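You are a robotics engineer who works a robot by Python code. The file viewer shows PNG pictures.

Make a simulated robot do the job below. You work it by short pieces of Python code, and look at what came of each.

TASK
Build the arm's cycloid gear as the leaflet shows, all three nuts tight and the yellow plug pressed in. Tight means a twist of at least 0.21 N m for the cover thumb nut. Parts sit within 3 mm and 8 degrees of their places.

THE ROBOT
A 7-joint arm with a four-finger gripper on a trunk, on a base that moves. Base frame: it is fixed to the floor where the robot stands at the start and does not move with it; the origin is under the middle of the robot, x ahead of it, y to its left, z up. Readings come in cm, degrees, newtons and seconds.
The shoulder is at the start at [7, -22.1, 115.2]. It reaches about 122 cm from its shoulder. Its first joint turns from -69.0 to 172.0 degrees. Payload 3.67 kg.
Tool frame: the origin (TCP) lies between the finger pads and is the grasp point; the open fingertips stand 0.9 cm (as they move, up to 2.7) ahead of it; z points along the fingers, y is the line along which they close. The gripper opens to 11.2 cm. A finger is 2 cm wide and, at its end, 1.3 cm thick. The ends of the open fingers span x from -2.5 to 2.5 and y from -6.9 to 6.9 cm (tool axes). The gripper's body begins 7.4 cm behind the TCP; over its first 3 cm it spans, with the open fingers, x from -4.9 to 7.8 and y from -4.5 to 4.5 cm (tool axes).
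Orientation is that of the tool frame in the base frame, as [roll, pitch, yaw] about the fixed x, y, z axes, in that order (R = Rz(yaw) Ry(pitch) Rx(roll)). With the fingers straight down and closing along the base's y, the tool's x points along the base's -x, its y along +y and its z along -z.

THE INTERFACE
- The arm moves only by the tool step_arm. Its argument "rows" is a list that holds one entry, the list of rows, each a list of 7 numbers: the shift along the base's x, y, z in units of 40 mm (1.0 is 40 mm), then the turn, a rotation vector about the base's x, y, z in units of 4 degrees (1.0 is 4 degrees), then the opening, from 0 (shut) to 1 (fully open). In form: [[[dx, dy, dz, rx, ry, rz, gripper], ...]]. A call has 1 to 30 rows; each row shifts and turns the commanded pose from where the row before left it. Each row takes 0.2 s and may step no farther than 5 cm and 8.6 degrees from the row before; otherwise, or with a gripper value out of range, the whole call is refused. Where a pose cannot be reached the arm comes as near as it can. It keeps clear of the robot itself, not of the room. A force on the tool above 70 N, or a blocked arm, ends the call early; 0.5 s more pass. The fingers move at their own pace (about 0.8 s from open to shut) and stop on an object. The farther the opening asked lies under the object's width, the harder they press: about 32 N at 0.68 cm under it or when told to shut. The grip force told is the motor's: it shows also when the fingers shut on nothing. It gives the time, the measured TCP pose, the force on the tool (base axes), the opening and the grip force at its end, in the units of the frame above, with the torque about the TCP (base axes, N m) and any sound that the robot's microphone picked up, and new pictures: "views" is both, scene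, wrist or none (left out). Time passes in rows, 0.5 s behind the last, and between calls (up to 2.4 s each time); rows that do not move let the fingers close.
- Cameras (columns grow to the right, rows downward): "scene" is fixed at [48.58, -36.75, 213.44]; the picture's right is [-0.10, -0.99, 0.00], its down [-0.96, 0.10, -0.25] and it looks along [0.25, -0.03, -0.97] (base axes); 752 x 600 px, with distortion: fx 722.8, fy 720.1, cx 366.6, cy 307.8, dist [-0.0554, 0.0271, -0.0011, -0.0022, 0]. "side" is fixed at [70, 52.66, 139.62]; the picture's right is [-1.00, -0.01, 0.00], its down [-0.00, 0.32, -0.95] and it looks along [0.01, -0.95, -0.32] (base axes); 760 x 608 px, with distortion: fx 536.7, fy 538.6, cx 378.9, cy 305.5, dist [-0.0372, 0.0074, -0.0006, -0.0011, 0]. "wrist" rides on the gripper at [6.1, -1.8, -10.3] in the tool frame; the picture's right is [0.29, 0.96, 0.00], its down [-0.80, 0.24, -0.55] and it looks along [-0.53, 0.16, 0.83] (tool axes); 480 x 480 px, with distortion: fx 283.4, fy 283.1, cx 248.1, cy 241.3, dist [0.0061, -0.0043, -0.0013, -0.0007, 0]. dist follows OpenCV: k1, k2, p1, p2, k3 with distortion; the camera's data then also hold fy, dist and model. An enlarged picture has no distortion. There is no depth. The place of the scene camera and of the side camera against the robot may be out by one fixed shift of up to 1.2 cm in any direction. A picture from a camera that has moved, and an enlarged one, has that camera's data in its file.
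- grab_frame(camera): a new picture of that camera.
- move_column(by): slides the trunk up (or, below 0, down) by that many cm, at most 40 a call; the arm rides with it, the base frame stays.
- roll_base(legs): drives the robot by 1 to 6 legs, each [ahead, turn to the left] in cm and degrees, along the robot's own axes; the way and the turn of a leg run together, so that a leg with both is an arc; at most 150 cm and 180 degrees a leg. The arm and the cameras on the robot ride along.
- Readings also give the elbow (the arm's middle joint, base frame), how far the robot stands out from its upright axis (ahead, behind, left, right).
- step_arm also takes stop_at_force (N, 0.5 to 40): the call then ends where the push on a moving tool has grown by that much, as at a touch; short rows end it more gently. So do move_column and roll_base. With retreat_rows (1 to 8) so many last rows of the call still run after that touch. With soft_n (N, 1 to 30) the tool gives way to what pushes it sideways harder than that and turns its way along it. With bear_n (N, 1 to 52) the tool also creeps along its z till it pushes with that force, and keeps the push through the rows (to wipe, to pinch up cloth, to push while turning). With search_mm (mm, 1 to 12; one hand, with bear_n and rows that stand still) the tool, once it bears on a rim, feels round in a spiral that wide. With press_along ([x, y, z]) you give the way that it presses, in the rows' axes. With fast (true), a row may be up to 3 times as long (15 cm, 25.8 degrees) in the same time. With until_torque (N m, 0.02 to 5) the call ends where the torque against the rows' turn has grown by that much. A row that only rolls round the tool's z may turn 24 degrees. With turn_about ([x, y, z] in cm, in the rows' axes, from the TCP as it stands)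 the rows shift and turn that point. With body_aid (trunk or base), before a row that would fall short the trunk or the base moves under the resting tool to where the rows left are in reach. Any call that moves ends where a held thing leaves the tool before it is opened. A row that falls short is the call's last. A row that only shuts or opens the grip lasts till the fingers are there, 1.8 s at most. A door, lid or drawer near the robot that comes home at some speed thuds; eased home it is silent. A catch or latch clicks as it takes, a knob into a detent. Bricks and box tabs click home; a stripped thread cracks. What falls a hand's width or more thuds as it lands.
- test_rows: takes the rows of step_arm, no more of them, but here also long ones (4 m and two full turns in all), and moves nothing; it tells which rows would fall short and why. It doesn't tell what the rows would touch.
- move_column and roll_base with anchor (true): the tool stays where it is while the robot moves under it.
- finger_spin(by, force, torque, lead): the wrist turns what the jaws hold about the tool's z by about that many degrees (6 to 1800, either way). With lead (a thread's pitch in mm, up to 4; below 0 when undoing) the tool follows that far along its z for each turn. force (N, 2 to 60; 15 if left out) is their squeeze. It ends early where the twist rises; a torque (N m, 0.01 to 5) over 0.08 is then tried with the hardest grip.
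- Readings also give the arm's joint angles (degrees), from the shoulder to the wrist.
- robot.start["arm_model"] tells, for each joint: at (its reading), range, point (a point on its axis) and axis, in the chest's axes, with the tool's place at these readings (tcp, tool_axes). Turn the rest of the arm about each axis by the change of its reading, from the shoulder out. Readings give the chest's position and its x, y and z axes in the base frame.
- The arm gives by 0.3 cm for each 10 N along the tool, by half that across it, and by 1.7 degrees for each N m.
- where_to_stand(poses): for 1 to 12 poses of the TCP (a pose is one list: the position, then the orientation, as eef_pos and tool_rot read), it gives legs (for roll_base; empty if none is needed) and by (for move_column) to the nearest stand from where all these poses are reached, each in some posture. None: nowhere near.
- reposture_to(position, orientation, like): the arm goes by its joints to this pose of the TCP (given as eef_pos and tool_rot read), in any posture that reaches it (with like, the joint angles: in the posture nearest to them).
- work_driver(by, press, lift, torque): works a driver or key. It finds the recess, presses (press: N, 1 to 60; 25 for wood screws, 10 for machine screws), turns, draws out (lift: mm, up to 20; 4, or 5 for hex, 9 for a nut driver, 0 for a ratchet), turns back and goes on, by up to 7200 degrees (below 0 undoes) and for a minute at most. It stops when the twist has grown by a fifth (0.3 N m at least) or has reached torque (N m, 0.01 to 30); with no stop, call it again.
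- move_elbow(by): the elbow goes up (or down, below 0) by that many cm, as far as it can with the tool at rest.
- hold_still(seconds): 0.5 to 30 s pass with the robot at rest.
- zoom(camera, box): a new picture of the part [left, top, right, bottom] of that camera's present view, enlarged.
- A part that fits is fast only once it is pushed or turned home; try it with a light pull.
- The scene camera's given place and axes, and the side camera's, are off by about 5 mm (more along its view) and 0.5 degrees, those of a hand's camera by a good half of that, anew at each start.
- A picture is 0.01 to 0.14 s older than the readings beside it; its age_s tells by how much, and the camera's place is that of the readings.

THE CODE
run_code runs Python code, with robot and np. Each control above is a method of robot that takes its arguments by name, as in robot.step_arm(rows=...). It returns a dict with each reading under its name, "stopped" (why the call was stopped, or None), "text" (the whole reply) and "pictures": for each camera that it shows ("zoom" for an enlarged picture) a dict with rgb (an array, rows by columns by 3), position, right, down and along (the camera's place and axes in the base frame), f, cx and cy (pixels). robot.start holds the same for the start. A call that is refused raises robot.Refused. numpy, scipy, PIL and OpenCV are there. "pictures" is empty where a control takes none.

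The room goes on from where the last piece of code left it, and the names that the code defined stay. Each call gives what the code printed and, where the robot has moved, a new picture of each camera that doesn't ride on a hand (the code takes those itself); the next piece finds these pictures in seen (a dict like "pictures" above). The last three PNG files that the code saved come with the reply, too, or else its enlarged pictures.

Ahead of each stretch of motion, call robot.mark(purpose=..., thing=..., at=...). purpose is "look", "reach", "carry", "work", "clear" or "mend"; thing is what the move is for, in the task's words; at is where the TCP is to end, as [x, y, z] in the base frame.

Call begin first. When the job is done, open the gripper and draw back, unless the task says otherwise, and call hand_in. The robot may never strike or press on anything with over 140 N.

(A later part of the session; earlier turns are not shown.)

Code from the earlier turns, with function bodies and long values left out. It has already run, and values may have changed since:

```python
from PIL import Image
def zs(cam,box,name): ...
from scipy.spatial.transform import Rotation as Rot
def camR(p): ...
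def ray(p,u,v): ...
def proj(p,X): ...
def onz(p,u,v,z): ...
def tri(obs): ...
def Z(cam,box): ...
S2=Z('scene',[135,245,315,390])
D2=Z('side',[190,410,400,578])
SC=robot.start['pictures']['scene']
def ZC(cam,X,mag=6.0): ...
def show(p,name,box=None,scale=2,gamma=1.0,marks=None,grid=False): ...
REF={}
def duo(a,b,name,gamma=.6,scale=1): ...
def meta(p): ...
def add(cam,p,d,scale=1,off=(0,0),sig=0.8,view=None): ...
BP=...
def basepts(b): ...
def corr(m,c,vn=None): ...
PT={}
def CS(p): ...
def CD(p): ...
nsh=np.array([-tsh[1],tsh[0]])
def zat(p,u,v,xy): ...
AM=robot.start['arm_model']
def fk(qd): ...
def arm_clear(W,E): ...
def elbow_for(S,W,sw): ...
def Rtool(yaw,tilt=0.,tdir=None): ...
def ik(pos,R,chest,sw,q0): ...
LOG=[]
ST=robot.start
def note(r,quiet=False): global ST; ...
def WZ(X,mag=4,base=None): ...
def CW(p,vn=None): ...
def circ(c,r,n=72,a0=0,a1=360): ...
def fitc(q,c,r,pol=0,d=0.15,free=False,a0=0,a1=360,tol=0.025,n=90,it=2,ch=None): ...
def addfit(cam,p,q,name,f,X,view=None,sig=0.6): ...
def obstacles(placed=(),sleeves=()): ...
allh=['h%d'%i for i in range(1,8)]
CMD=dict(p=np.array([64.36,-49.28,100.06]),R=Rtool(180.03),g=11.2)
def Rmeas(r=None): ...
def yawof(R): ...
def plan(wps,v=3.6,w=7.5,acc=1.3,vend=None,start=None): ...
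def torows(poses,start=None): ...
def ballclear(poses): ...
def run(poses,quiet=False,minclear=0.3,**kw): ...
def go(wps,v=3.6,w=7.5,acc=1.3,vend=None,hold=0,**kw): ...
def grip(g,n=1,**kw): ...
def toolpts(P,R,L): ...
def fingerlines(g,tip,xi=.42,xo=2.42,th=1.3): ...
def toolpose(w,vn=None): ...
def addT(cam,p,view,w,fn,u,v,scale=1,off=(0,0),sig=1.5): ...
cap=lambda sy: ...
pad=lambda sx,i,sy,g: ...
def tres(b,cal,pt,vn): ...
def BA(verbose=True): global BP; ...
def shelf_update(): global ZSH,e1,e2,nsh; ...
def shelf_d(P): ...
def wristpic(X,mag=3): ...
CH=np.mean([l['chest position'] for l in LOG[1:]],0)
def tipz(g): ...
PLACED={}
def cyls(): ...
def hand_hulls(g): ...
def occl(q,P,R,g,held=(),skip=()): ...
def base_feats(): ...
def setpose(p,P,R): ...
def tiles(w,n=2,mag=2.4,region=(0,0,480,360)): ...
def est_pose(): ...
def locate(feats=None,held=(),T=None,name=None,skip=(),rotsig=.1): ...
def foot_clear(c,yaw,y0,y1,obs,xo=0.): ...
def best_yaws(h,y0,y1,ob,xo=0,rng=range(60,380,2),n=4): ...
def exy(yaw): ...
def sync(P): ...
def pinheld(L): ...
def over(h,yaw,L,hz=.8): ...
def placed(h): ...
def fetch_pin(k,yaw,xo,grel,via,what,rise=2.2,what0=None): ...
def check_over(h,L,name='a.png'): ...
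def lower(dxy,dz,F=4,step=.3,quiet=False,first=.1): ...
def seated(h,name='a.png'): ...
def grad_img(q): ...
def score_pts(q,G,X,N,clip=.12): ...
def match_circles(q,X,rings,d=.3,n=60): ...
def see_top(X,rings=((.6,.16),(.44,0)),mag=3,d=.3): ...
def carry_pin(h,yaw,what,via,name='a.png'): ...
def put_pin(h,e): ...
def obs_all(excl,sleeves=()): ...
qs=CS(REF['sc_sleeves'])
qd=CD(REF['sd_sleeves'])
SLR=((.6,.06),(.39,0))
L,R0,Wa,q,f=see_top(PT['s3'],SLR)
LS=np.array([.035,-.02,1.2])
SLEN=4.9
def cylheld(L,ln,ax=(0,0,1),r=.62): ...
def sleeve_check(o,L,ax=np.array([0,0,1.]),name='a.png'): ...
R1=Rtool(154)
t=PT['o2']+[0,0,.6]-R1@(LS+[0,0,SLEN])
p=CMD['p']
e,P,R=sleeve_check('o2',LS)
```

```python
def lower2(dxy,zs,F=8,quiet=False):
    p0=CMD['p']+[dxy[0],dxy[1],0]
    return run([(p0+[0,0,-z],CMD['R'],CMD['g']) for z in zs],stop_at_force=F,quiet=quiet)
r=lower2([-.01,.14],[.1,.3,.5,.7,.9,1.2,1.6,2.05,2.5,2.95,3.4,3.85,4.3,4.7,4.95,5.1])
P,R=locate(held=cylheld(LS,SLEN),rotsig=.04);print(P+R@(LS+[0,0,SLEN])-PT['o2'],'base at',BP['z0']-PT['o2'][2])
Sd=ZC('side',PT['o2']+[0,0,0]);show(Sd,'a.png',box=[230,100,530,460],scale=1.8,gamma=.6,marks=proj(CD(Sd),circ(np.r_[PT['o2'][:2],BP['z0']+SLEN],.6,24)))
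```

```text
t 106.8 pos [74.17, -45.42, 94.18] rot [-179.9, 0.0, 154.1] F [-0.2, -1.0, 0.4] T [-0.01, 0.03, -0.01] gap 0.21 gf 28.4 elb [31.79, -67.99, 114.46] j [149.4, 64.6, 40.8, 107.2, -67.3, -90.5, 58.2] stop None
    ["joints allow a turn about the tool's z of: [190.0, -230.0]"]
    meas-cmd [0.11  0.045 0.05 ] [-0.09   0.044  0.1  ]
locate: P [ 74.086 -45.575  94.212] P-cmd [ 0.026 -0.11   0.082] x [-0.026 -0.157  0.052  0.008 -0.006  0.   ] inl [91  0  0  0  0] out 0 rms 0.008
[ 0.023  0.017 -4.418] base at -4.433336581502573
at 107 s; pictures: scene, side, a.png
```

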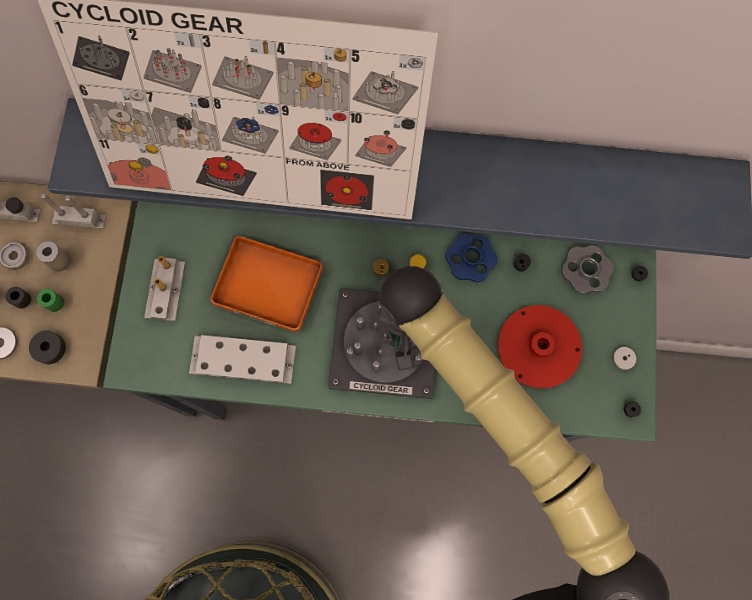

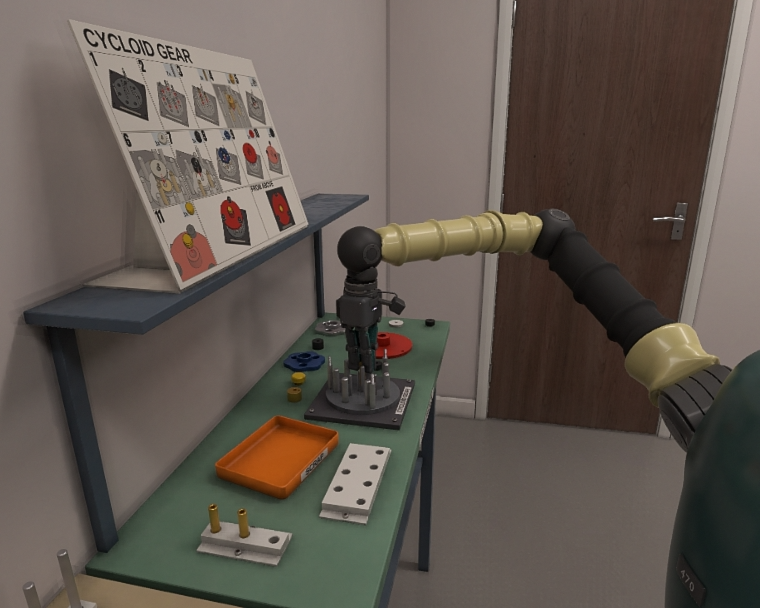

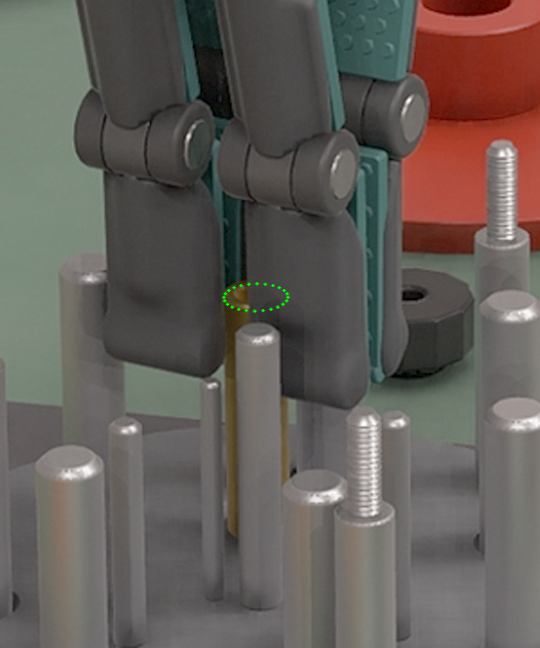

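```python
sync(P)
def placedS(o): PLACED[o+'s']=(PT[o][:2],.6,BP['z0'],BP['z0']+SLEN)
placedS('o2')
N3=np.r_[nsh,0]
robot.mark(purpose='clear',thing='the first brass sleeve',at=list(map(float,CMD['p']+[0,0,4])))
grip(0.95,1,quiet=True)
LS2=np.array([.035,-.02,1.05]);t=PT['s2']+[0,.04,1.05];p=CMD['p']
robot.mark(purpose='reach',thing='the second brass sleeve',at=list(map(float,t)))
ps=plan([(p+[0,0,2.6],None,.95),(p+[0.3,2,4.4],None,.95),((78,-25,98),Rtool(162),2.6),(t-N3*4.5+[0,-1.5,2.2],Rtool(168)),(t-N3*1.5+[0,0,.5],),(t,)],vend=.8)
print('ball',ballclear(ps));run(ps)
print('forearm clear',arm_clear(CMD['p']+[0,0,22.15],np.array(ST['elbow'])),arm_clear(CMD['p']+[0,0,23.6],np.array(ST['elbow'])+[0,0,1]))
L,R0,Wa,q,f=see_top(PT['s2'],SLR)
Sd=ZC('side',CMD['p']+[0,0,23],3)
Image.fromarray(np.hstack([show(Wa,None,scale=1.2,gamma=.7,marks=proj(q,f['E'])),show(Sd,None,box=[0,0,760,576],scale=1,gamma=.6)])).save('a.png')
```

```text
ball 1.4451069112645518
t 111.3 pos [88.1, -3.57, 92.32] rot [-180.0, 0.1, 167.9] F [0.5, -0.2, -0.6] T [-0.01, 0.0, 0.02] gap 2.6 gf 0.1 elb [56.98, -39.06, 123.82] j [128.2, 22.2, 56.3, 89.7, -53.9, -76.2, 64.3] stop None
    ["joints allow a turn about the tool's z of: [150.0, -240.0]"]
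    meas-cmd [-0.082  0.283  0.016] [-0.021 -0.098 -0.1  ]
forearm clear 1.4451069112645412 0.46713391682700767
top seen [0.005 0.03  0.   ] score 0.108 in tool [-0.134 -0.163  1.063]
at 111 s; pictures: scene, side, a.png
```

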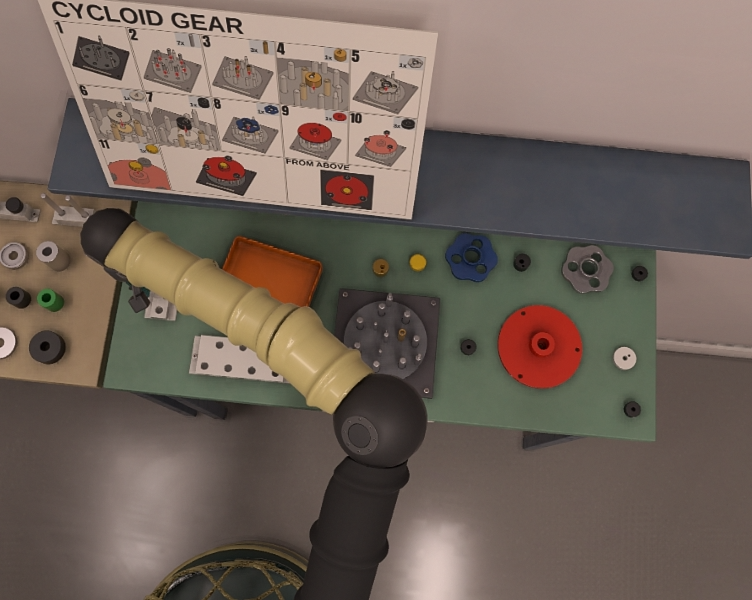

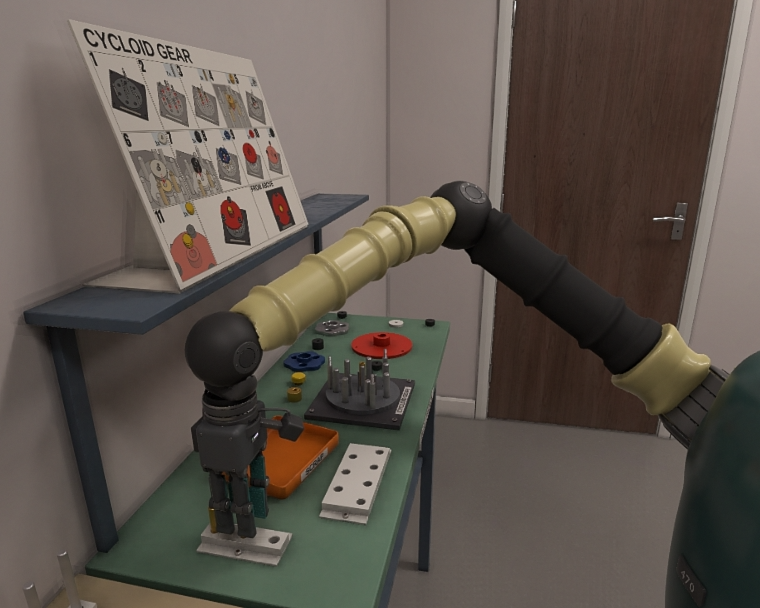

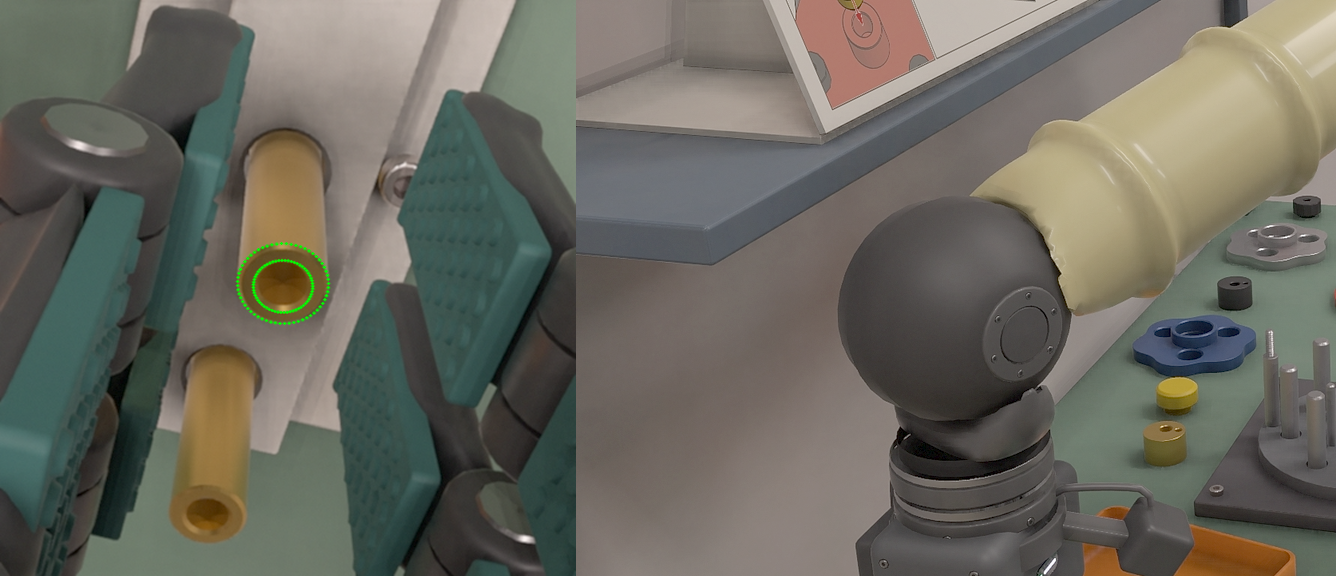

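```python
d=R0@(L-LS2);d[2]=0
run([(CMD['p']+d*.8,CMD['R'],1.6)],quiet=True)
grip(0.35,2)
R1=Rtool(248);t=PT['o3']+[0,0,.6]-R1@(LS2+[0,0,SLEN]);p=CMD['p']
robot.mark(purpose='carry',thing='the second brass sleeve',at=list(map(float,t-[0,0,5])))
ps=plan([(p+[0,0,1.35],),(p-N3*1.3+[0,0,1.9],),(p-N3*5+[0,-2,5],),((73.5,-26,101.3),Rtool(225)),(t+[0,1.5,2.6],R1),(t+[0,0,1.2],),(t,)],acc=.7,vend=.6);ps+=[ps[-1]]*2
print([ (pp[0]-p).round(2) for pp in ps[:4]],ballclear(ps));run(ps)
e,P,R=sleeve_check('o3',LS2)
```

```text
t 112.9 pos [88.27, -3.92, 92.16] rot [-180.0, 0.0, 167.9] F [-0.2, -1.1, -0.1] T [-0.04, 0.07, -0.04] gap 0.21 gf 28.2 elb [57.1, -39.03, 124.0] j [128.2, 22.2, 56.2, 89.4, -53.8, -76.3, 64.1] stop None
    ['mean force: [-0.24, -0.41, -0.19]', "joints allow a turn about the tool's z of: [150.0, -240.0]"]
    meas-cmd [-0.02   0.074 -0.144] [-0.   0.  -0.1]
[array([0.  , 0.  , 0.78]), array([-0.4 ,  0.11,  1.62]), array([-2.25,  0.16,  2.61]), array([-4.23, -0.59,  4.5 ])] 0.5989999737899385
t 117.6 pos [71.46, -41.44, 99.08] rot [179.8, 0.0, -112.1] F [0.5, 0.0, -0.3] T [-0.02, -0.01, -0.01] gap 0.21 gf 28.1 elb [33.43, -68.92, 111.03] j [138.5, 67.3, 62.0, 109.8, -67.6, -100.7, -27.8] stop None
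    ['mean force: [-0.06, 0.0, -0.31]', "joints allow a turn about the tool's z of: [200.0, -140.0]"]
    meas-cmd [0.095 0.066 0.   ] [ 0.075  0.185 -0.1  ]
locate: P [ 71.416 -41.351  98.996] P-cmd [ 0.051  0.154 -0.084] x [-0.064  0.083 -0.062  0.     0.003 -0.082] inl [112   2   0  16   0] out 1 rms 0.010
sleeve bottom - pin top [0.029 0.162 0.516]
at 118 s; pictures: scene, side, a.png
```

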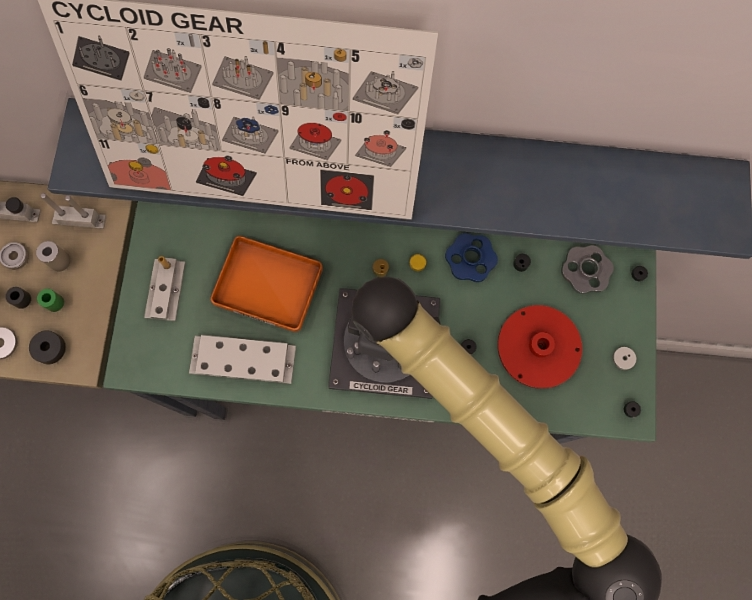

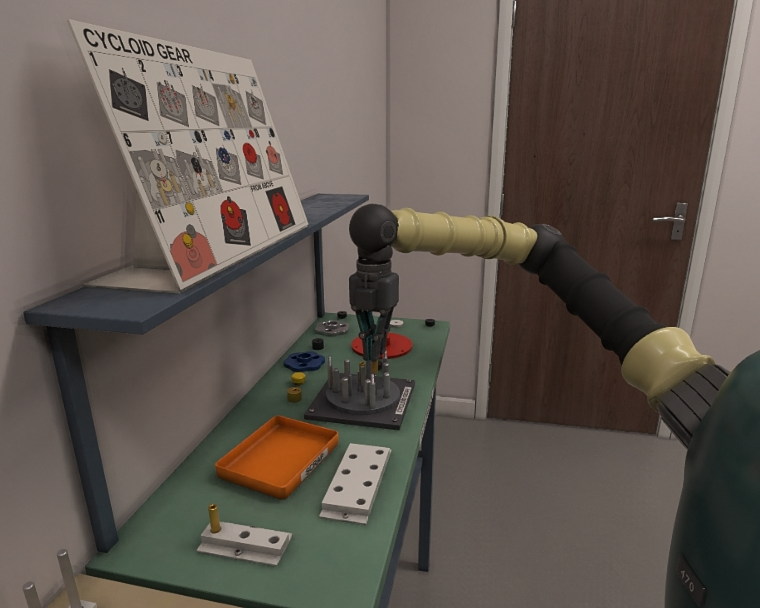

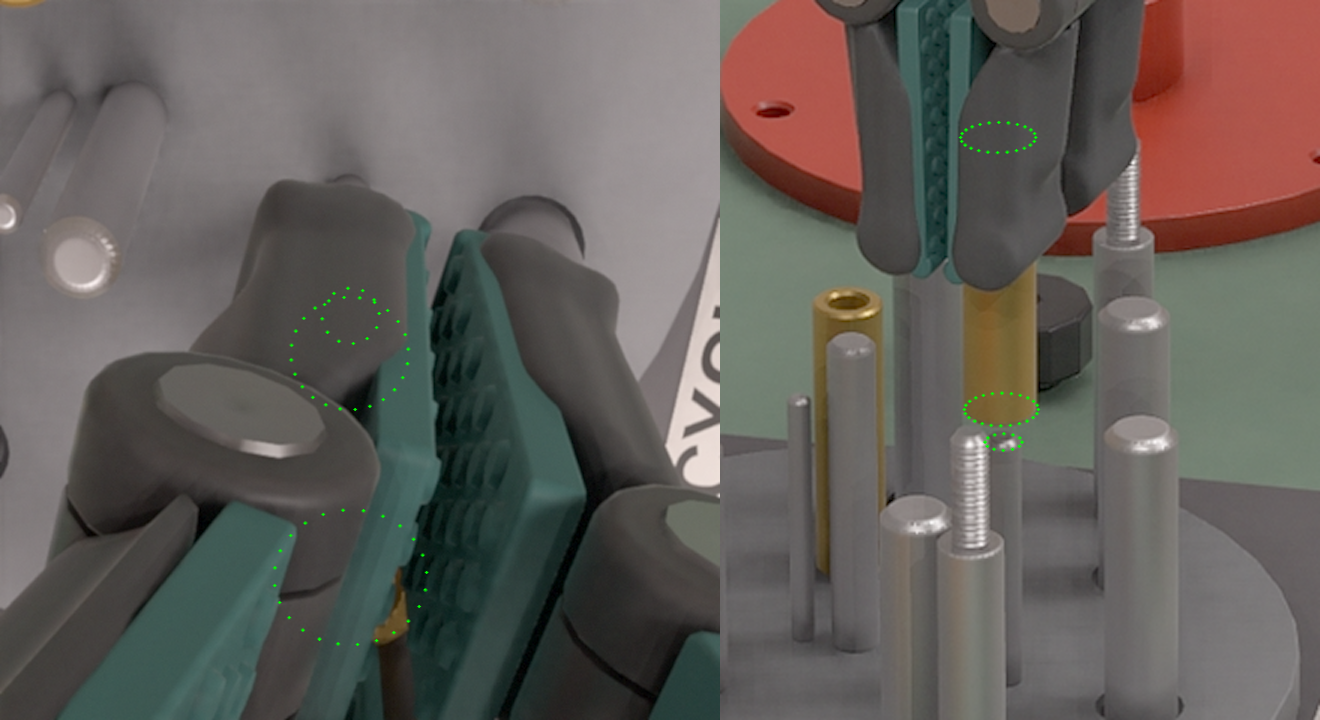

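```python
r=lower2([-.03,-.14],[.08,.25,.45,.65,.85,1.15,1.55,2.0,2.45,2.9,3.35,3.8,4.2,4.55,4.8,4.95])
P,R=locate(held=cylheld(LS2,SLEN),rotsig=.04);print(P+R@(LS2+[0,0,SLEN])-PT['o3'],'base at',BP['z0']-PT['o3'][2])
Sd=ZC('side',PT['o3']+[0,0,0]);show(Sd,'a.png',box=[230,100,530,460],scale=1.5,gamma=.6,marks=proj(CD(Sd),circ(np.r_[PT['o3'][:2],BP['z0']],.6,24)))
# tilted grip for the far sleeve
Rt=Rtool(168,15,168);print(Rt)
for yaw in range(120,260,10):
    print(yaw,np.round(foot_clear(PT['o1'],yaw,.58,2.08,[o for o in obs_all('o1',('o2','o3')) if o[2] in('shaft','sF','sL')],1.55)[0],2),end='; ')
```

```text
t 121.1 pos [71.41, -41.47, 94.25] rot [-180.0, 0.0, -112.1] F [4.8, 0.6, -0.2] T [0.01, -0.1, -0.03] gap 0.21 gf 27.8 elb [33.28, -69.62, 109.04] j [135.8, 69.2, 60.9, 112.6, -70.6, -97.4, -27.3] stop None
    ["joints allow a turn about the tool's z of: [200.0, -140.0]"]
    meas-cmd [0.075 0.176 0.12 ] [-0.  -0.  -0.1]
locate: P [ 71.324 -41.486  94.173] P-cmd [-0.011  0.159  0.043] x [-0.102  0.049 -0.052  0.003  0.003  0.037] inl [69  0  0 11  0] out 1 rms 0.008
[-0.037  0.021 -4.307] base at -4.433336581502573
[[-0.945  0.208  0.253]
 [ 0.201  0.978 -0.054]
 [-0.259  0.    -0.966]]
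120 0.04; 130 0.3; 140 0.2; 150 0.1; 160 0.3; 170 0.06; 180 0.34; 190 1.02; 200 1.33; 210 1.45; 220 1.4; 230 1.28; 240 1.1; 250 0.85;
at 121 s; pictures: scene, side, a.png
```

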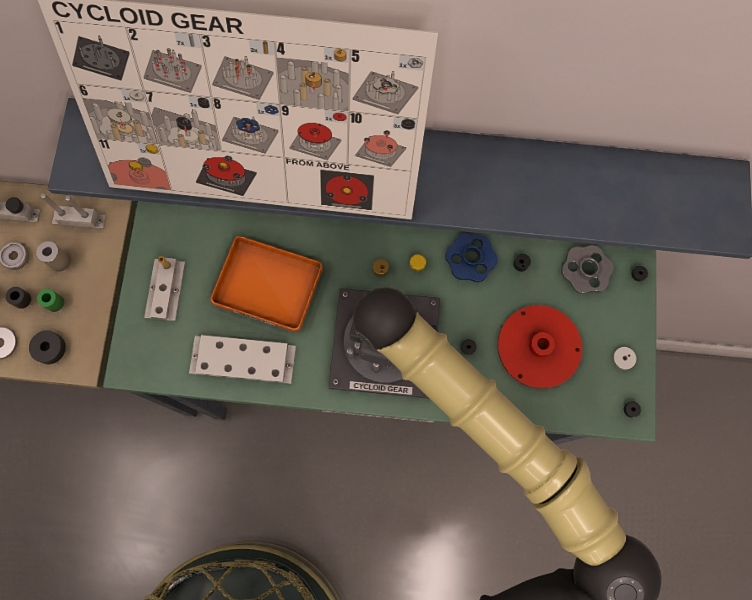

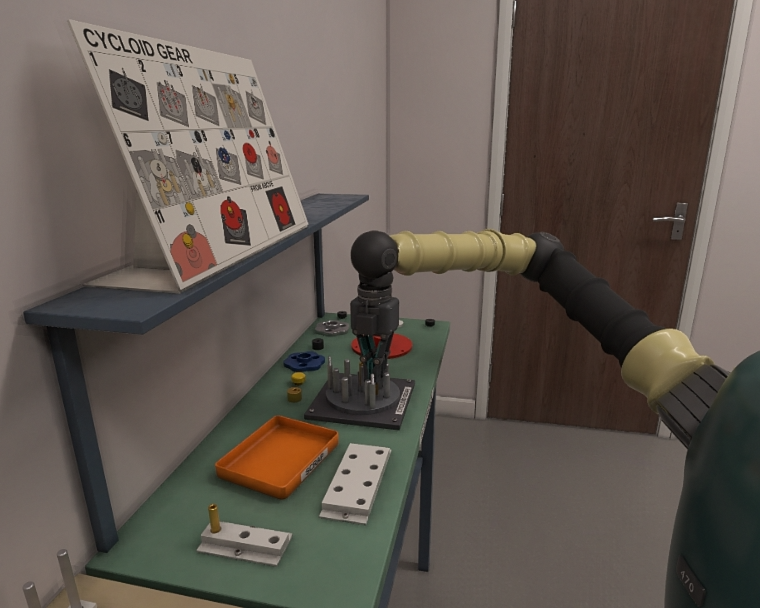

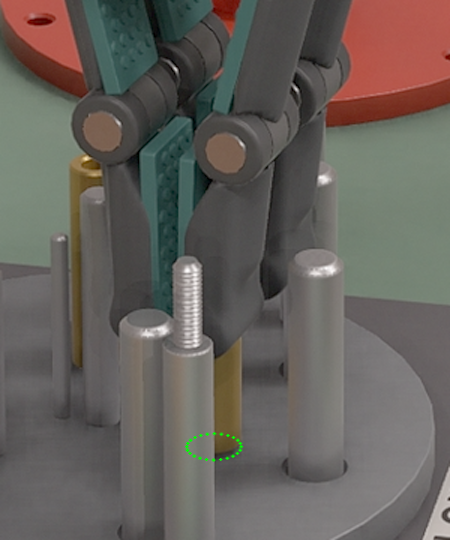

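```python
placedS('o3');sync(P+[-.07,-.01,0])
robot.mark(purpose='clear',thing='the second brass sleeve',at=list(map(float,CMD['p']+[0,0,4])))
run([(CMD['p']+[.07,0,0],CMD['R'],.9)]*2,quiet=True)
LS3=np.array([1.3,0,1.1]);AX3=Rt.T@[0,0,-1]
t=PT['s1']+[0,.03,0]-Rt@LS3;p=CMD['p']
robot.mark(purpose='reach',thing='the third brass sleeve',at=list(map(float,t)))
ps=plan([(p+[0,0,2.6],None,.9),(p+[0.8,.6,4.6],None,.9),((79,-25,98.5),Rtool(200,8,168),2.6),(t-N3*5.5+[0,-1.5,2.2],Rt),(t-N3*2+[0,0,.5],),(t,)],vend=.8)
print('ball',ballclear(ps),arm_clear(t-22.15*Rt[:,2]+[0,0,1.5],np.array([58,-39,124.])));run(ps)
print('forearm clear',arm_clear(CMD['p']-22.15*Rt[:,2]+[0,0,1.5],np.array(ST['elbow'])))
L,R0,Wa,q,f=see_top(PT['s1'],SLR)
show(Wa,'a.png',scale=1.2,gamma=.7,marks=proj(q,f['E']))
```

```text
ball 2.1170165998010804 1.1221350997853996
t 126.4 pos [93.37, -4.9, 92.66] rot [180.0, 14.7, 168.0] F [0.0, -0.1, 0.3] T [-0.01, 0.0, -0.02] gap 2.6 gf 0.0 elb [57.8, -40.16, 122.72] j [126.4, 23.4, 58.9, 90.4, -70.3, -71.8, 69.6] stop None
    ["joints allow a turn about the tool's z of: [140.0, -240.0]"]
    meas-cmd [0.12  0.018 0.004] [0.062 0.293 0.   ]
forearm clear 1.1221350997853996
top seen [ 0.03  -0.015  0.   ] score 0.104 in tool [ 1.298 -0.091  1.051]
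at 126 s; pictures: scene, side, a.png
```

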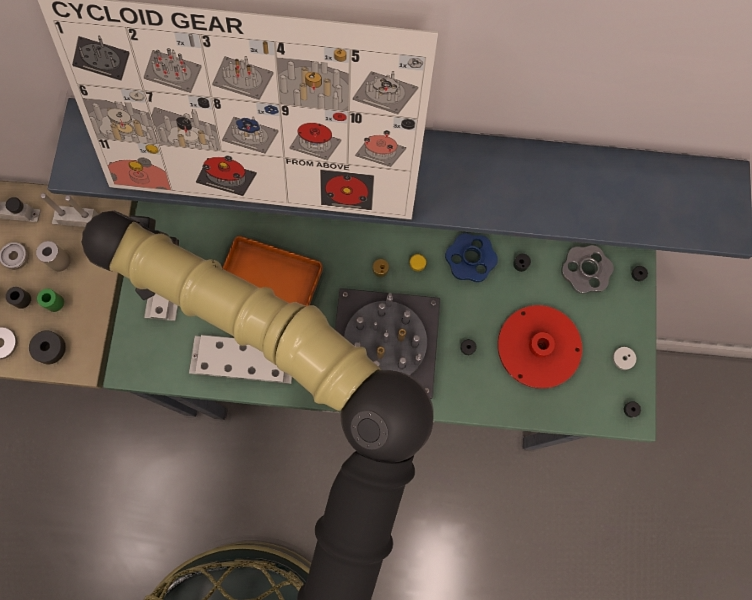

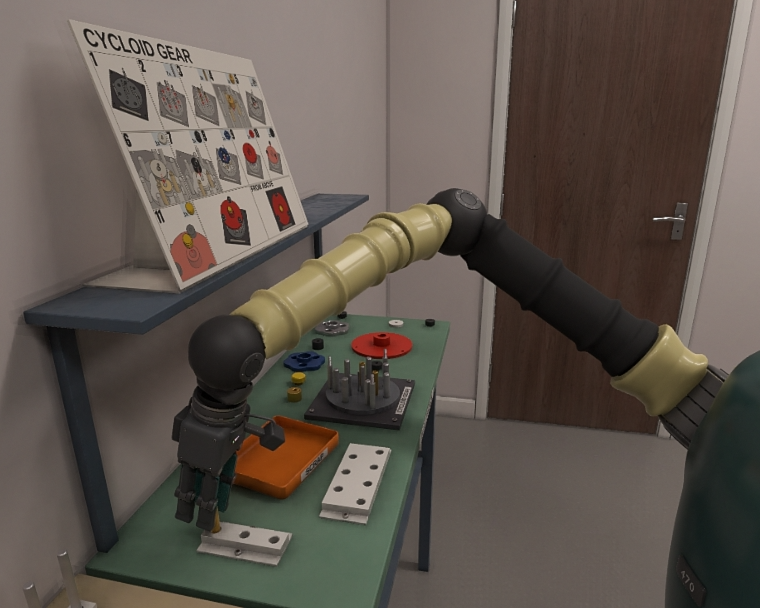

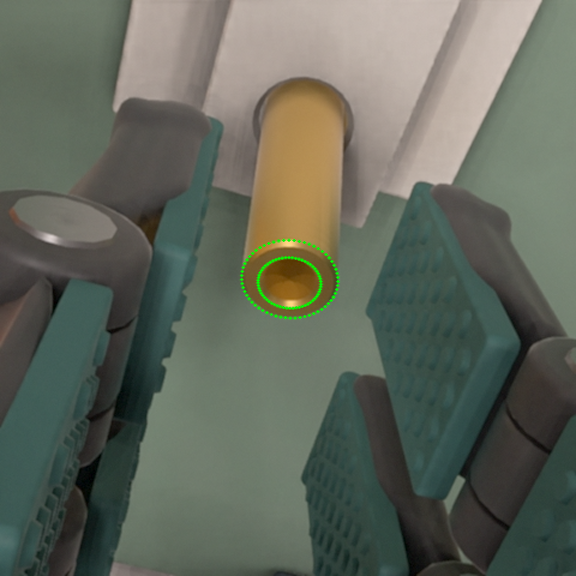

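```python
d=R0@[0,L[1],0]
run([(CMD['p']+d*.8,CMD['R'],1.8)],quiet=True)
grip(0.7,2)
L,R0,Wa,q,f=see_top(PT['s1'],SLR);LS3=L.copy();AX3=R0.T@[0,0,-1]
R1=Rtool(200,15,200);t=PT['o1']+[0,0,.6]-R1@(LS3+SLEN*AX3);p=CMD['p']
robot.mark(purpose='carry',thing='the third brass sleeve',at=list(map(float,t-[0,0,3.6])))
ps=plan([(p+[0,0,1.4],),(p-N3*1.4+[0,0,2.0],),(p-N3*5.5+[0,-2.5,5],),((80.5,-26,101.3),Rtool(190,15,190)),(t+[0,1.8,2.6],R1),(t+[0,0,1.2],),(t,)],acc=.7,vend=.6);ps+=[ps[-1]]*2
print([ (pp[0]-p).round(2) for pp in ps[:4]],ballclear(ps));run(ps)
e,P,R=sleeve_check('o1',LS3,AX3)
```

```text
t 128.0 pos [93.21, -4.94, 92.66] rot [179.9, 14.7, 168.0] F [0.3, 0.0, 0.4] T [0.01, 0.0, -0.03] gap 1.2 gf 20.7 elb [57.22, -40.13, 122.5] j [126.5, 23.6, 58.8, 90.6, -70.4, -71.7, 69.6] stop None
    ['mean force: [0.25, -0.18, 0.29]', "joints allow a turn about the tool's z of: [140.0, -240.0]"]
    meas-cmd [-0.025  0.05   0.004] [0.157 0.273 0.026]
top seen [-0.01 -0.03  0.  ] score 0.092 in tool [1.265 0.009 1.108]
[array([0. , 0. , 0.8]), array([-0.36,  0.1 ,  1.67]), array([-2.3 ,  0.18,  2.59]), array([-4.46, -0.72,  4.32])] 1.3341775573233932
t 132.3 pos [77.16, -41.05, 99.44] rot [179.8, 15.2, -160.1] F [-0.5, 0.6, 0.0] T [0.0, 0.0, -0.03] gap 1.2 gf 20.9 elb [32.53, -69.05, 111.24] j [140.6, 67.8, 58.9, 109.1, -72.7, -85.7, 17.9] stop None
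    ['mean force: [-0.28, -0.36, -0.76]', "joints allow a turn about the tool's z of: [170.0, -190.0]"]
    meas-cmd [ 0.067 -0.091  0.013] [ 0.25  -0.122 -0.048]
locate: P [ 77.124 -40.971  99.396] P-cmd [ 0.031 -0.012 -0.031] x [ 0.033  0.025 -0.085  0.008 -0.073  0.036] inl [58  0 19  0 20] out 1 rms 0.010
sleeve bottom - pin top [0.041 0.01  0.566]
at 132 s; pictures: scene, side, a.png
```

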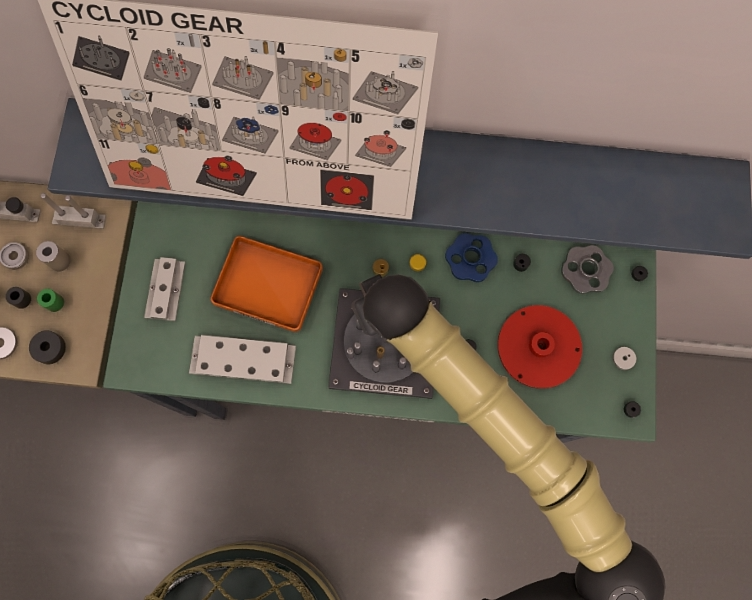

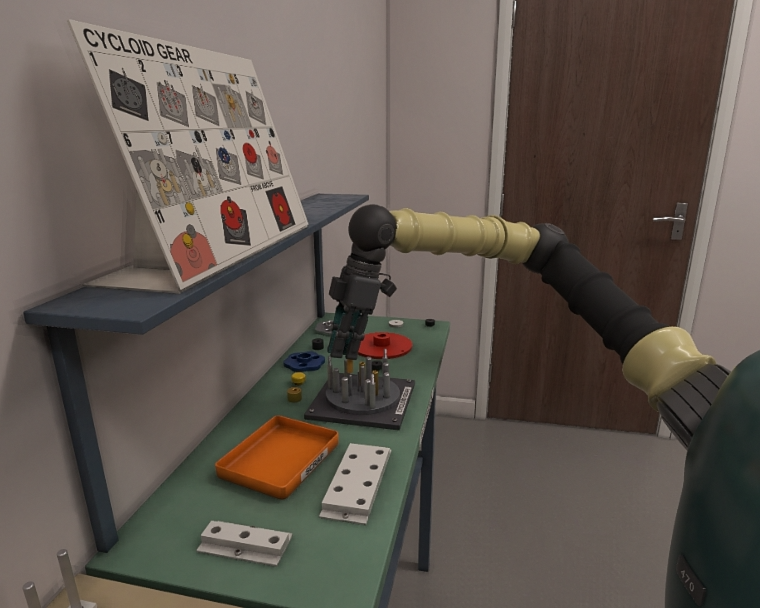

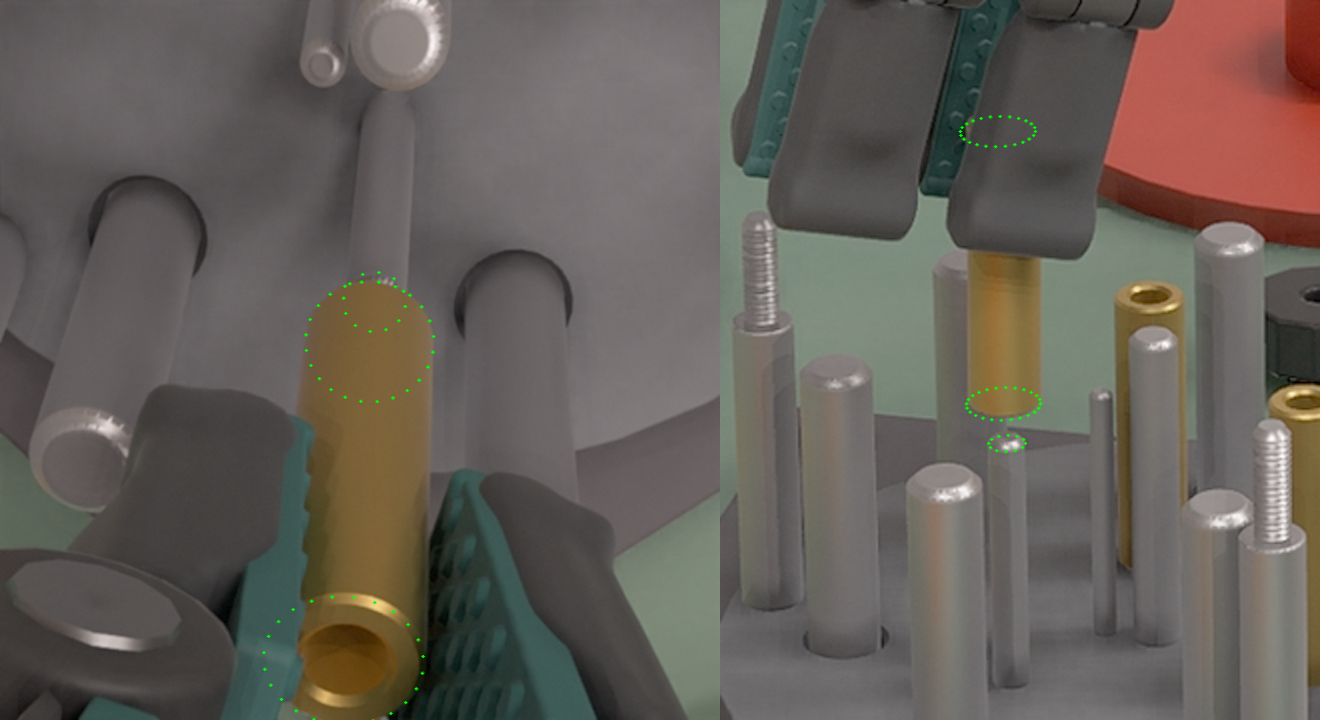

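```python
r=lower2([-.03,0],[.15,.35,.55,.75,.95,1.25,1.65,2.1,2.55,3.0,3.35,3.55])
if not r['stopped']:
    robot.mark(purpose='clear',thing='the third brass sleeve',at=list(map(float,CMD['p'])))
    grip(1.6,2)
Sd=ZC('side',PT['o1']+[0,0,0]);show(Sd,'a.png',box=[230,100,530,460],scale=1.5,gamma=.6,marks=proj(CD(Sd),circ(np.r_[PT['o1'][:2],BP['z0']+SLEN-.05],.6,24)))
# measure the loose parts from the reference pictures
def fit(q,X,r,**kw):
    f=fitc(q,X,r,free=True,**kw);return f['c'],round(f['r'],3),round(f['frac'],2)
qb=CS(REF['sc_brass']);qk=CS(REF['sc_blue']);qg=CS(REF['sc_grey']);qw=CS(REF['sc_white']);qc=CS(REF['sc_cover'])
def keyang(a,b): d=PT[b]-PT[a];return np.degrees(np.arctan2(d[1],d[0]))
a=keyang('brB','brS');print('brass',PT['brB'],a,fit(qb,PT['brB']+.3*exy(a-90)-[0,0,.03],1.4,pol=0,d=.15,a0=-100,a1=100))
a=keyang('blkB','blkS');print('black',PT['blkB'],a,fit(qk,PT['blkB']+.3*exy(a+90)-[0,0,.03],1.4,pol=0,d=.15,a0=-130,a1=50))
print('white',PT['whB'],keyang('whB','whS'),fit(qw,PT['whB'],2.0,pol=0,d=.15,a0=-160,a1=20))
print('blue',PT['blue'],fit(qk,PT['blue'],1.72,pol=0,d=.15),fit(qk,PT['bl1'],.95,pol=0,d=.15),[keyang('blue',k) for k in('bl1','bl2','bl3')])
print('grey',PT['grey'],fit(qg,PT['grey'],1.72,pol=0,d=.15),fit(qg,PT['gr1'],.95,pol=0,d=.15),[keyang('grey',k) for k in('gr1','gr2','gr3')],PT['gr1'])
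print('cover',PT['cover'],fit(qc,PT['cover'],2.0,pol=0,d=.15),fit(qc,PT['cover'],1.05,pol=0,d=.15),fit(qc,PT['cv1'],.4,pol=0,d=.1),[keyang('cover',k) for k in('cv1','cv2','cv3')],PT['cv1'])
print('plug',PT['plug'],fit(qb,PT['plug']-[0,0,.15],1.45,pol=0,d=.15,a0=-100,a1=100),PT['nutA'],PT['nutB'],PT['nutC'])
```

```text
t 135.0 pos [77.16, -41.0, 95.86] rot [180.0, 15.0, -160.1] F [-1.1, -0.3, -0.7] T [-0.01, 0.04, 0.02] gap 1.2 gf 21.0 elb [32.47, -69.6, 109.98] j [139.3, 68.8, 57.0, 111.0, -74.6, -83.0, 18.5] stop None
    ["joints allow a turn about the tool's z of: [150.0, -190.0]"]
    meas-cmd [ 0.097 -0.041 -0.017] [ 0.  -0.  -0.1]
t 136.0 pos [77.19, -40.97, 95.81] rot [179.9, 15.1, -160.1] F [0.2, -0.9, 0.2] T [0.01, -0.03, -0.01] gap 1.63 gf 0.1 elb [32.45, -69.5, 110.33] j [139.3, 68.8, 57.0, 111.0, -74.6, -82.9, 18.5] stop None
    ['mean force: [-0.18, -0.17, 0.13]', "joints allow a turn about the tool's z of: [150.0, -190.0]"]
    meas-cmd [ 0.127 -0.011 -0.067] [ 0.125 -0.061 -0.074]
brass [ 87.729 -43.876  87.9  ] 167.6126825635073 (array([ 87.773, -43.58 ,  87.87 ]), np.float64(1.444), np.float64(0.99))
black [ 86.007 -69.336  87.905] -170.06255291498053 (array([ 86.06 , -69.629,  87.875]), np.float64(1.436), np.float64(0.92))
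white [ 66.301 -85.351  86.649] -66.92307021167021 (array([ 66.322, -85.336,  86.649]), np.float64(2.035), np.float64(1.0))
blue [ 88.147 -60.536  87.866] (array([ 88.151, -60.529,  87.866]), np.float64(1.785), np.float64(0.91)) (array([ 88.128, -57.673,  86.909]), np.float64(0.992), np.float64(0.68)) [np.float64(90.2112571078452), np.float64(-29.89383514602082), np.float64(-149.98610242433722)]
grey [ 83.589 -81.618  87.88 ] (array([ 83.575, -81.656,  87.88 ]), np.float64(1.795), np.float64(0.96)) (array([ 84.296, -78.934,  86.906]), np.float64(0.958), np.float64(1.0)) [np.float64(74.42943343021389), np.float64(-45.606990555520156), np.float64(-164.1303133140494)] [ 84.32  -78.998  86.906]
cover [ 70.169 -70.41   88.9  ] (array([ 70.157, -70.397,  88.9  ]), np.float64(2.078), np.float64(0.93)) (array([ 70.163, -70.41 ,  88.9  ]), np.float64(1.045), np.float64(0.9)) (array([ 76.537, -68.326,  86.691]), np.float64(0.353), np.float64(0.73)) [np.float64(17.867602601987073), np.float64(138.2035231866749), np.float64(-101.75247203251212)] [ 76.54  -68.356  86.691]
plug [ 87.935 -50.46   87.822] (array([ 88.006, -50.453,  87.672]), np.float64(1.494), np.float64(0.96)) [ 57.004 -84.724  87.489] [ 81.589 -91.112  87.495] [ 71.352 -57.465  87.497]
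at 136 s; pictures: scene, side, a.png
```

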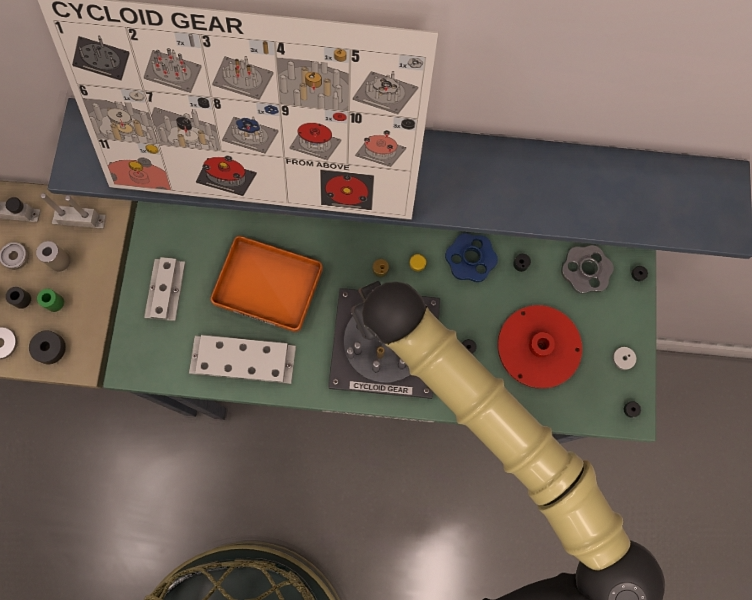

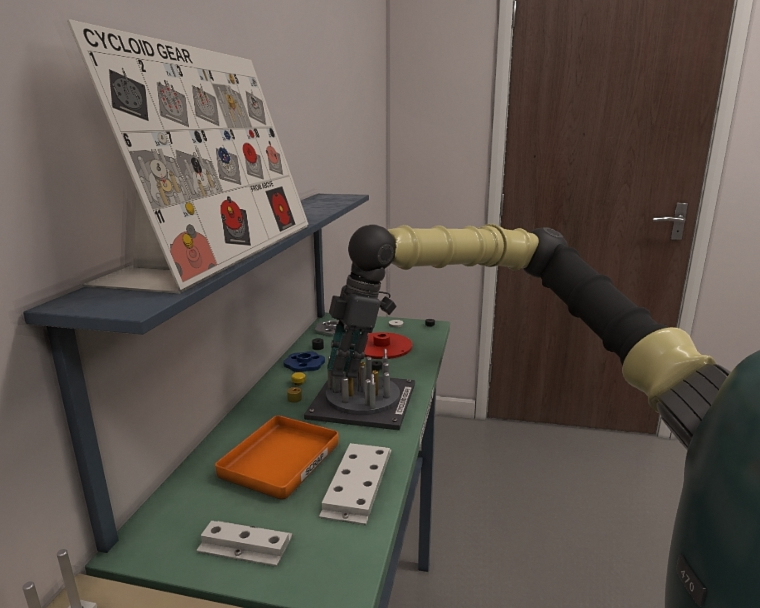

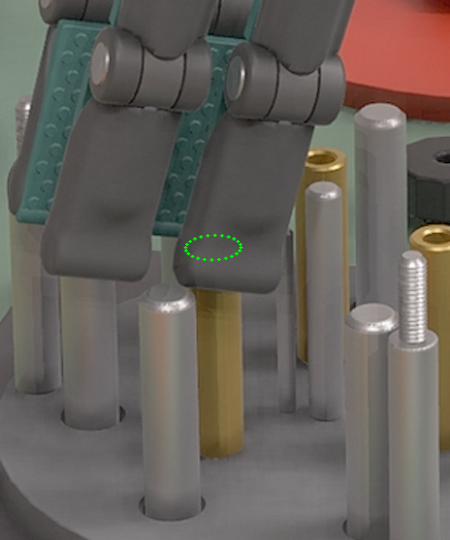

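```python
placedS('o1')
S0=np.array(AM['point'][1])+CH
def swivel(l):
    R=Rot.from_euler('xyz',l['tool_rot'],degrees=True).as_matrix();W=np.array(l['eef_pos'])-22.15*R[:,2];u=(W-S0)/np.linalg.norm(W-S0)
    up=np.array([0,0,1.])-u*u[2];up/=np.linalg.norm(up);rt=np.cross(u,up);e=np.array(l['elbow'])-S0
    return np.degrees(np.arctan2(e@rt,e@up)),yawof(R)
last=None
for l in LOG[5:]:
    sw,y=swivel(l);key=(round(l['eef_pos'][0]/2),round(l['eef_pos'][1]/2))
    if key!=last: print(np.round(l['eef_pos']),round(y),'sw',round(sw),np.round(l['joint angles']),l['chest position'][2])
    last=key
qs=CS(S2);qd=CD(D2)
print('tray',tri([(qs,322,232),(qd,338,281)]),tri([(qs,680,352),(qd,531,78)]))
C0=np.array([BP['cx'],BP['cy'],0]);E1=exy(BP['th']);E2=exy(BP['th']+90)
def LW(x,y,z): return C0+x*E1+y*E2+[0,0,z]
def WL(P): return np.array([(P-C0)@E1,(P-C0)@E2,P[2]])
for k in ('brB','plug','blue','blkB','grey','cover','whB','nutA','nutB','nutC'): print(k,WL(PT[k]).round(2),end='; ')
print([WL(onz(CS(SC),u,v,88.2)).round(1) for u,v in ((323,262),(302,330))],WL(np.array([87.3,-91.3,86])))
```

```text
[ 69. -24. 104.] 160 sw 67 [150.  49.  52. 114. -52. -88.  71.] 95.12
[ 77. -47.  96.] 160 sw 77 [146.  63.  44. 102. -67. -91.  50.] 95.14
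[ 76. -21.  96.] 195 sw 65 [139.  45.  54. 109. -58. -82.  37.] 95.1
[ 79. -41.  96.] 277 sw 82 [132.  62.  61. 102. -70. -95. -60.] 95.15
[ 77. -19.  96.] 138 sw 58 [142.  40.  48. 109. -54. -77.  92.] 95.15
[ 74. -39.  96.] 137 sw 72 [150.  59.  41. 110. -63. -87.  80.] 95.08
[ 74. -39.  94.] 137 sw 72 [149.  60.  41. 110. -64. -86.  81.] 95.09
[ 74. -39.  94.] 137 sw 72 [149.  60.  41. 110. -64. -86.  81.] 95.09
[ 71. -19.  96.] 170 sw 63 [143.  45.  53. 116. -56. -80.  67.] 95.17
[ 73. -48.  96.] 170 sw 83 [149.  68.  44. 107. -69. -96.  42.] 94.91
[ 72. -15.  96.] 184 sw 61 [141.  40.  55. 114. -55. -78.  55.] 94.89
[ 69. -45.  96.] 184 sw 85 [150.  70.  46. 113. -69. -97.  32.] 94.98
[ 73. -11.  96.] 215 sw 61 [137.  37.  59. 112. -55. -79.  27.] 94.94
[ 73. -11.  93.] 215 sw 61 [136.  37.  58. 114. -57. -77.  28.] 94.97
[ 69. -41.  96.] 248 sw 85 [142.  69.  56. 115. -68. -97. -26.] 94.94
[ 77. -13.  96.] 180 sw 60 [138.  37.  55. 108. -55. -79.  56.] 94.9
[ 77. -39.  96.] 162 sw 72 [145.  57.  44. 105. -63. -87.  54.] 94.92
[84. -3. 95.] 168 sw 53 [132.  23.  56.  94. -52. -76.  67.] 94.93
[ 74. -46.  99.] 154 sw 79 [152.  63.  42. 104. -64. -94.  57.] 94.79
[88. -4. 92.] 168 sw 54 [128.  22.  56.  90. -54. -76.  64.] 94.87
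[ 71. -41.  99.] 248 sw 88 [ 138.   67.   62.  110.  -68. -101.  -28.] 94.9
[93. -5. 93.] 168 sw 57 [126.  23.  59.  90. -70. -72.  70.] 94.89
[ 77. -41.  99.] 200 sw 87 [141.  68.  59. 109. -73. -86.  18.] 94.91
[ 77. -41.  96.] 200 sw 86 [139.  69.  57. 111. -75. -83.  18.] 94.91
tray (array([ 84.523, -12.645,  88.071]), array([0.06, 0.06])) (array([ 77.617, -27.764,  88.181]), array([0.23, 0.23]))
brB [13.78  1.8  87.9 ]; plug [15.34 -4.6  87.82]; blue [ 17.61 -14.41  87.87]; blkB [ 17.33 -23.47  87.9 ]; grey [ 17.49 -35.98  87.88]; cover [  2.05 -27.77  88.9 ]; whB [  1.34 -43.19  86.65]; nutA [ -7.89 -44.49  87.49]; nutB [ 17.48 -45.68  87.5 ]; nutC [  0.55 -14.86  87.5 ]; [array([13.5, 12.6, 88.2]), array([ 0.5, 14.9, 88.2])] [ 23.112 -44.694  86.   ]
at 136 s; pictures: none, as the robot has not moved
```

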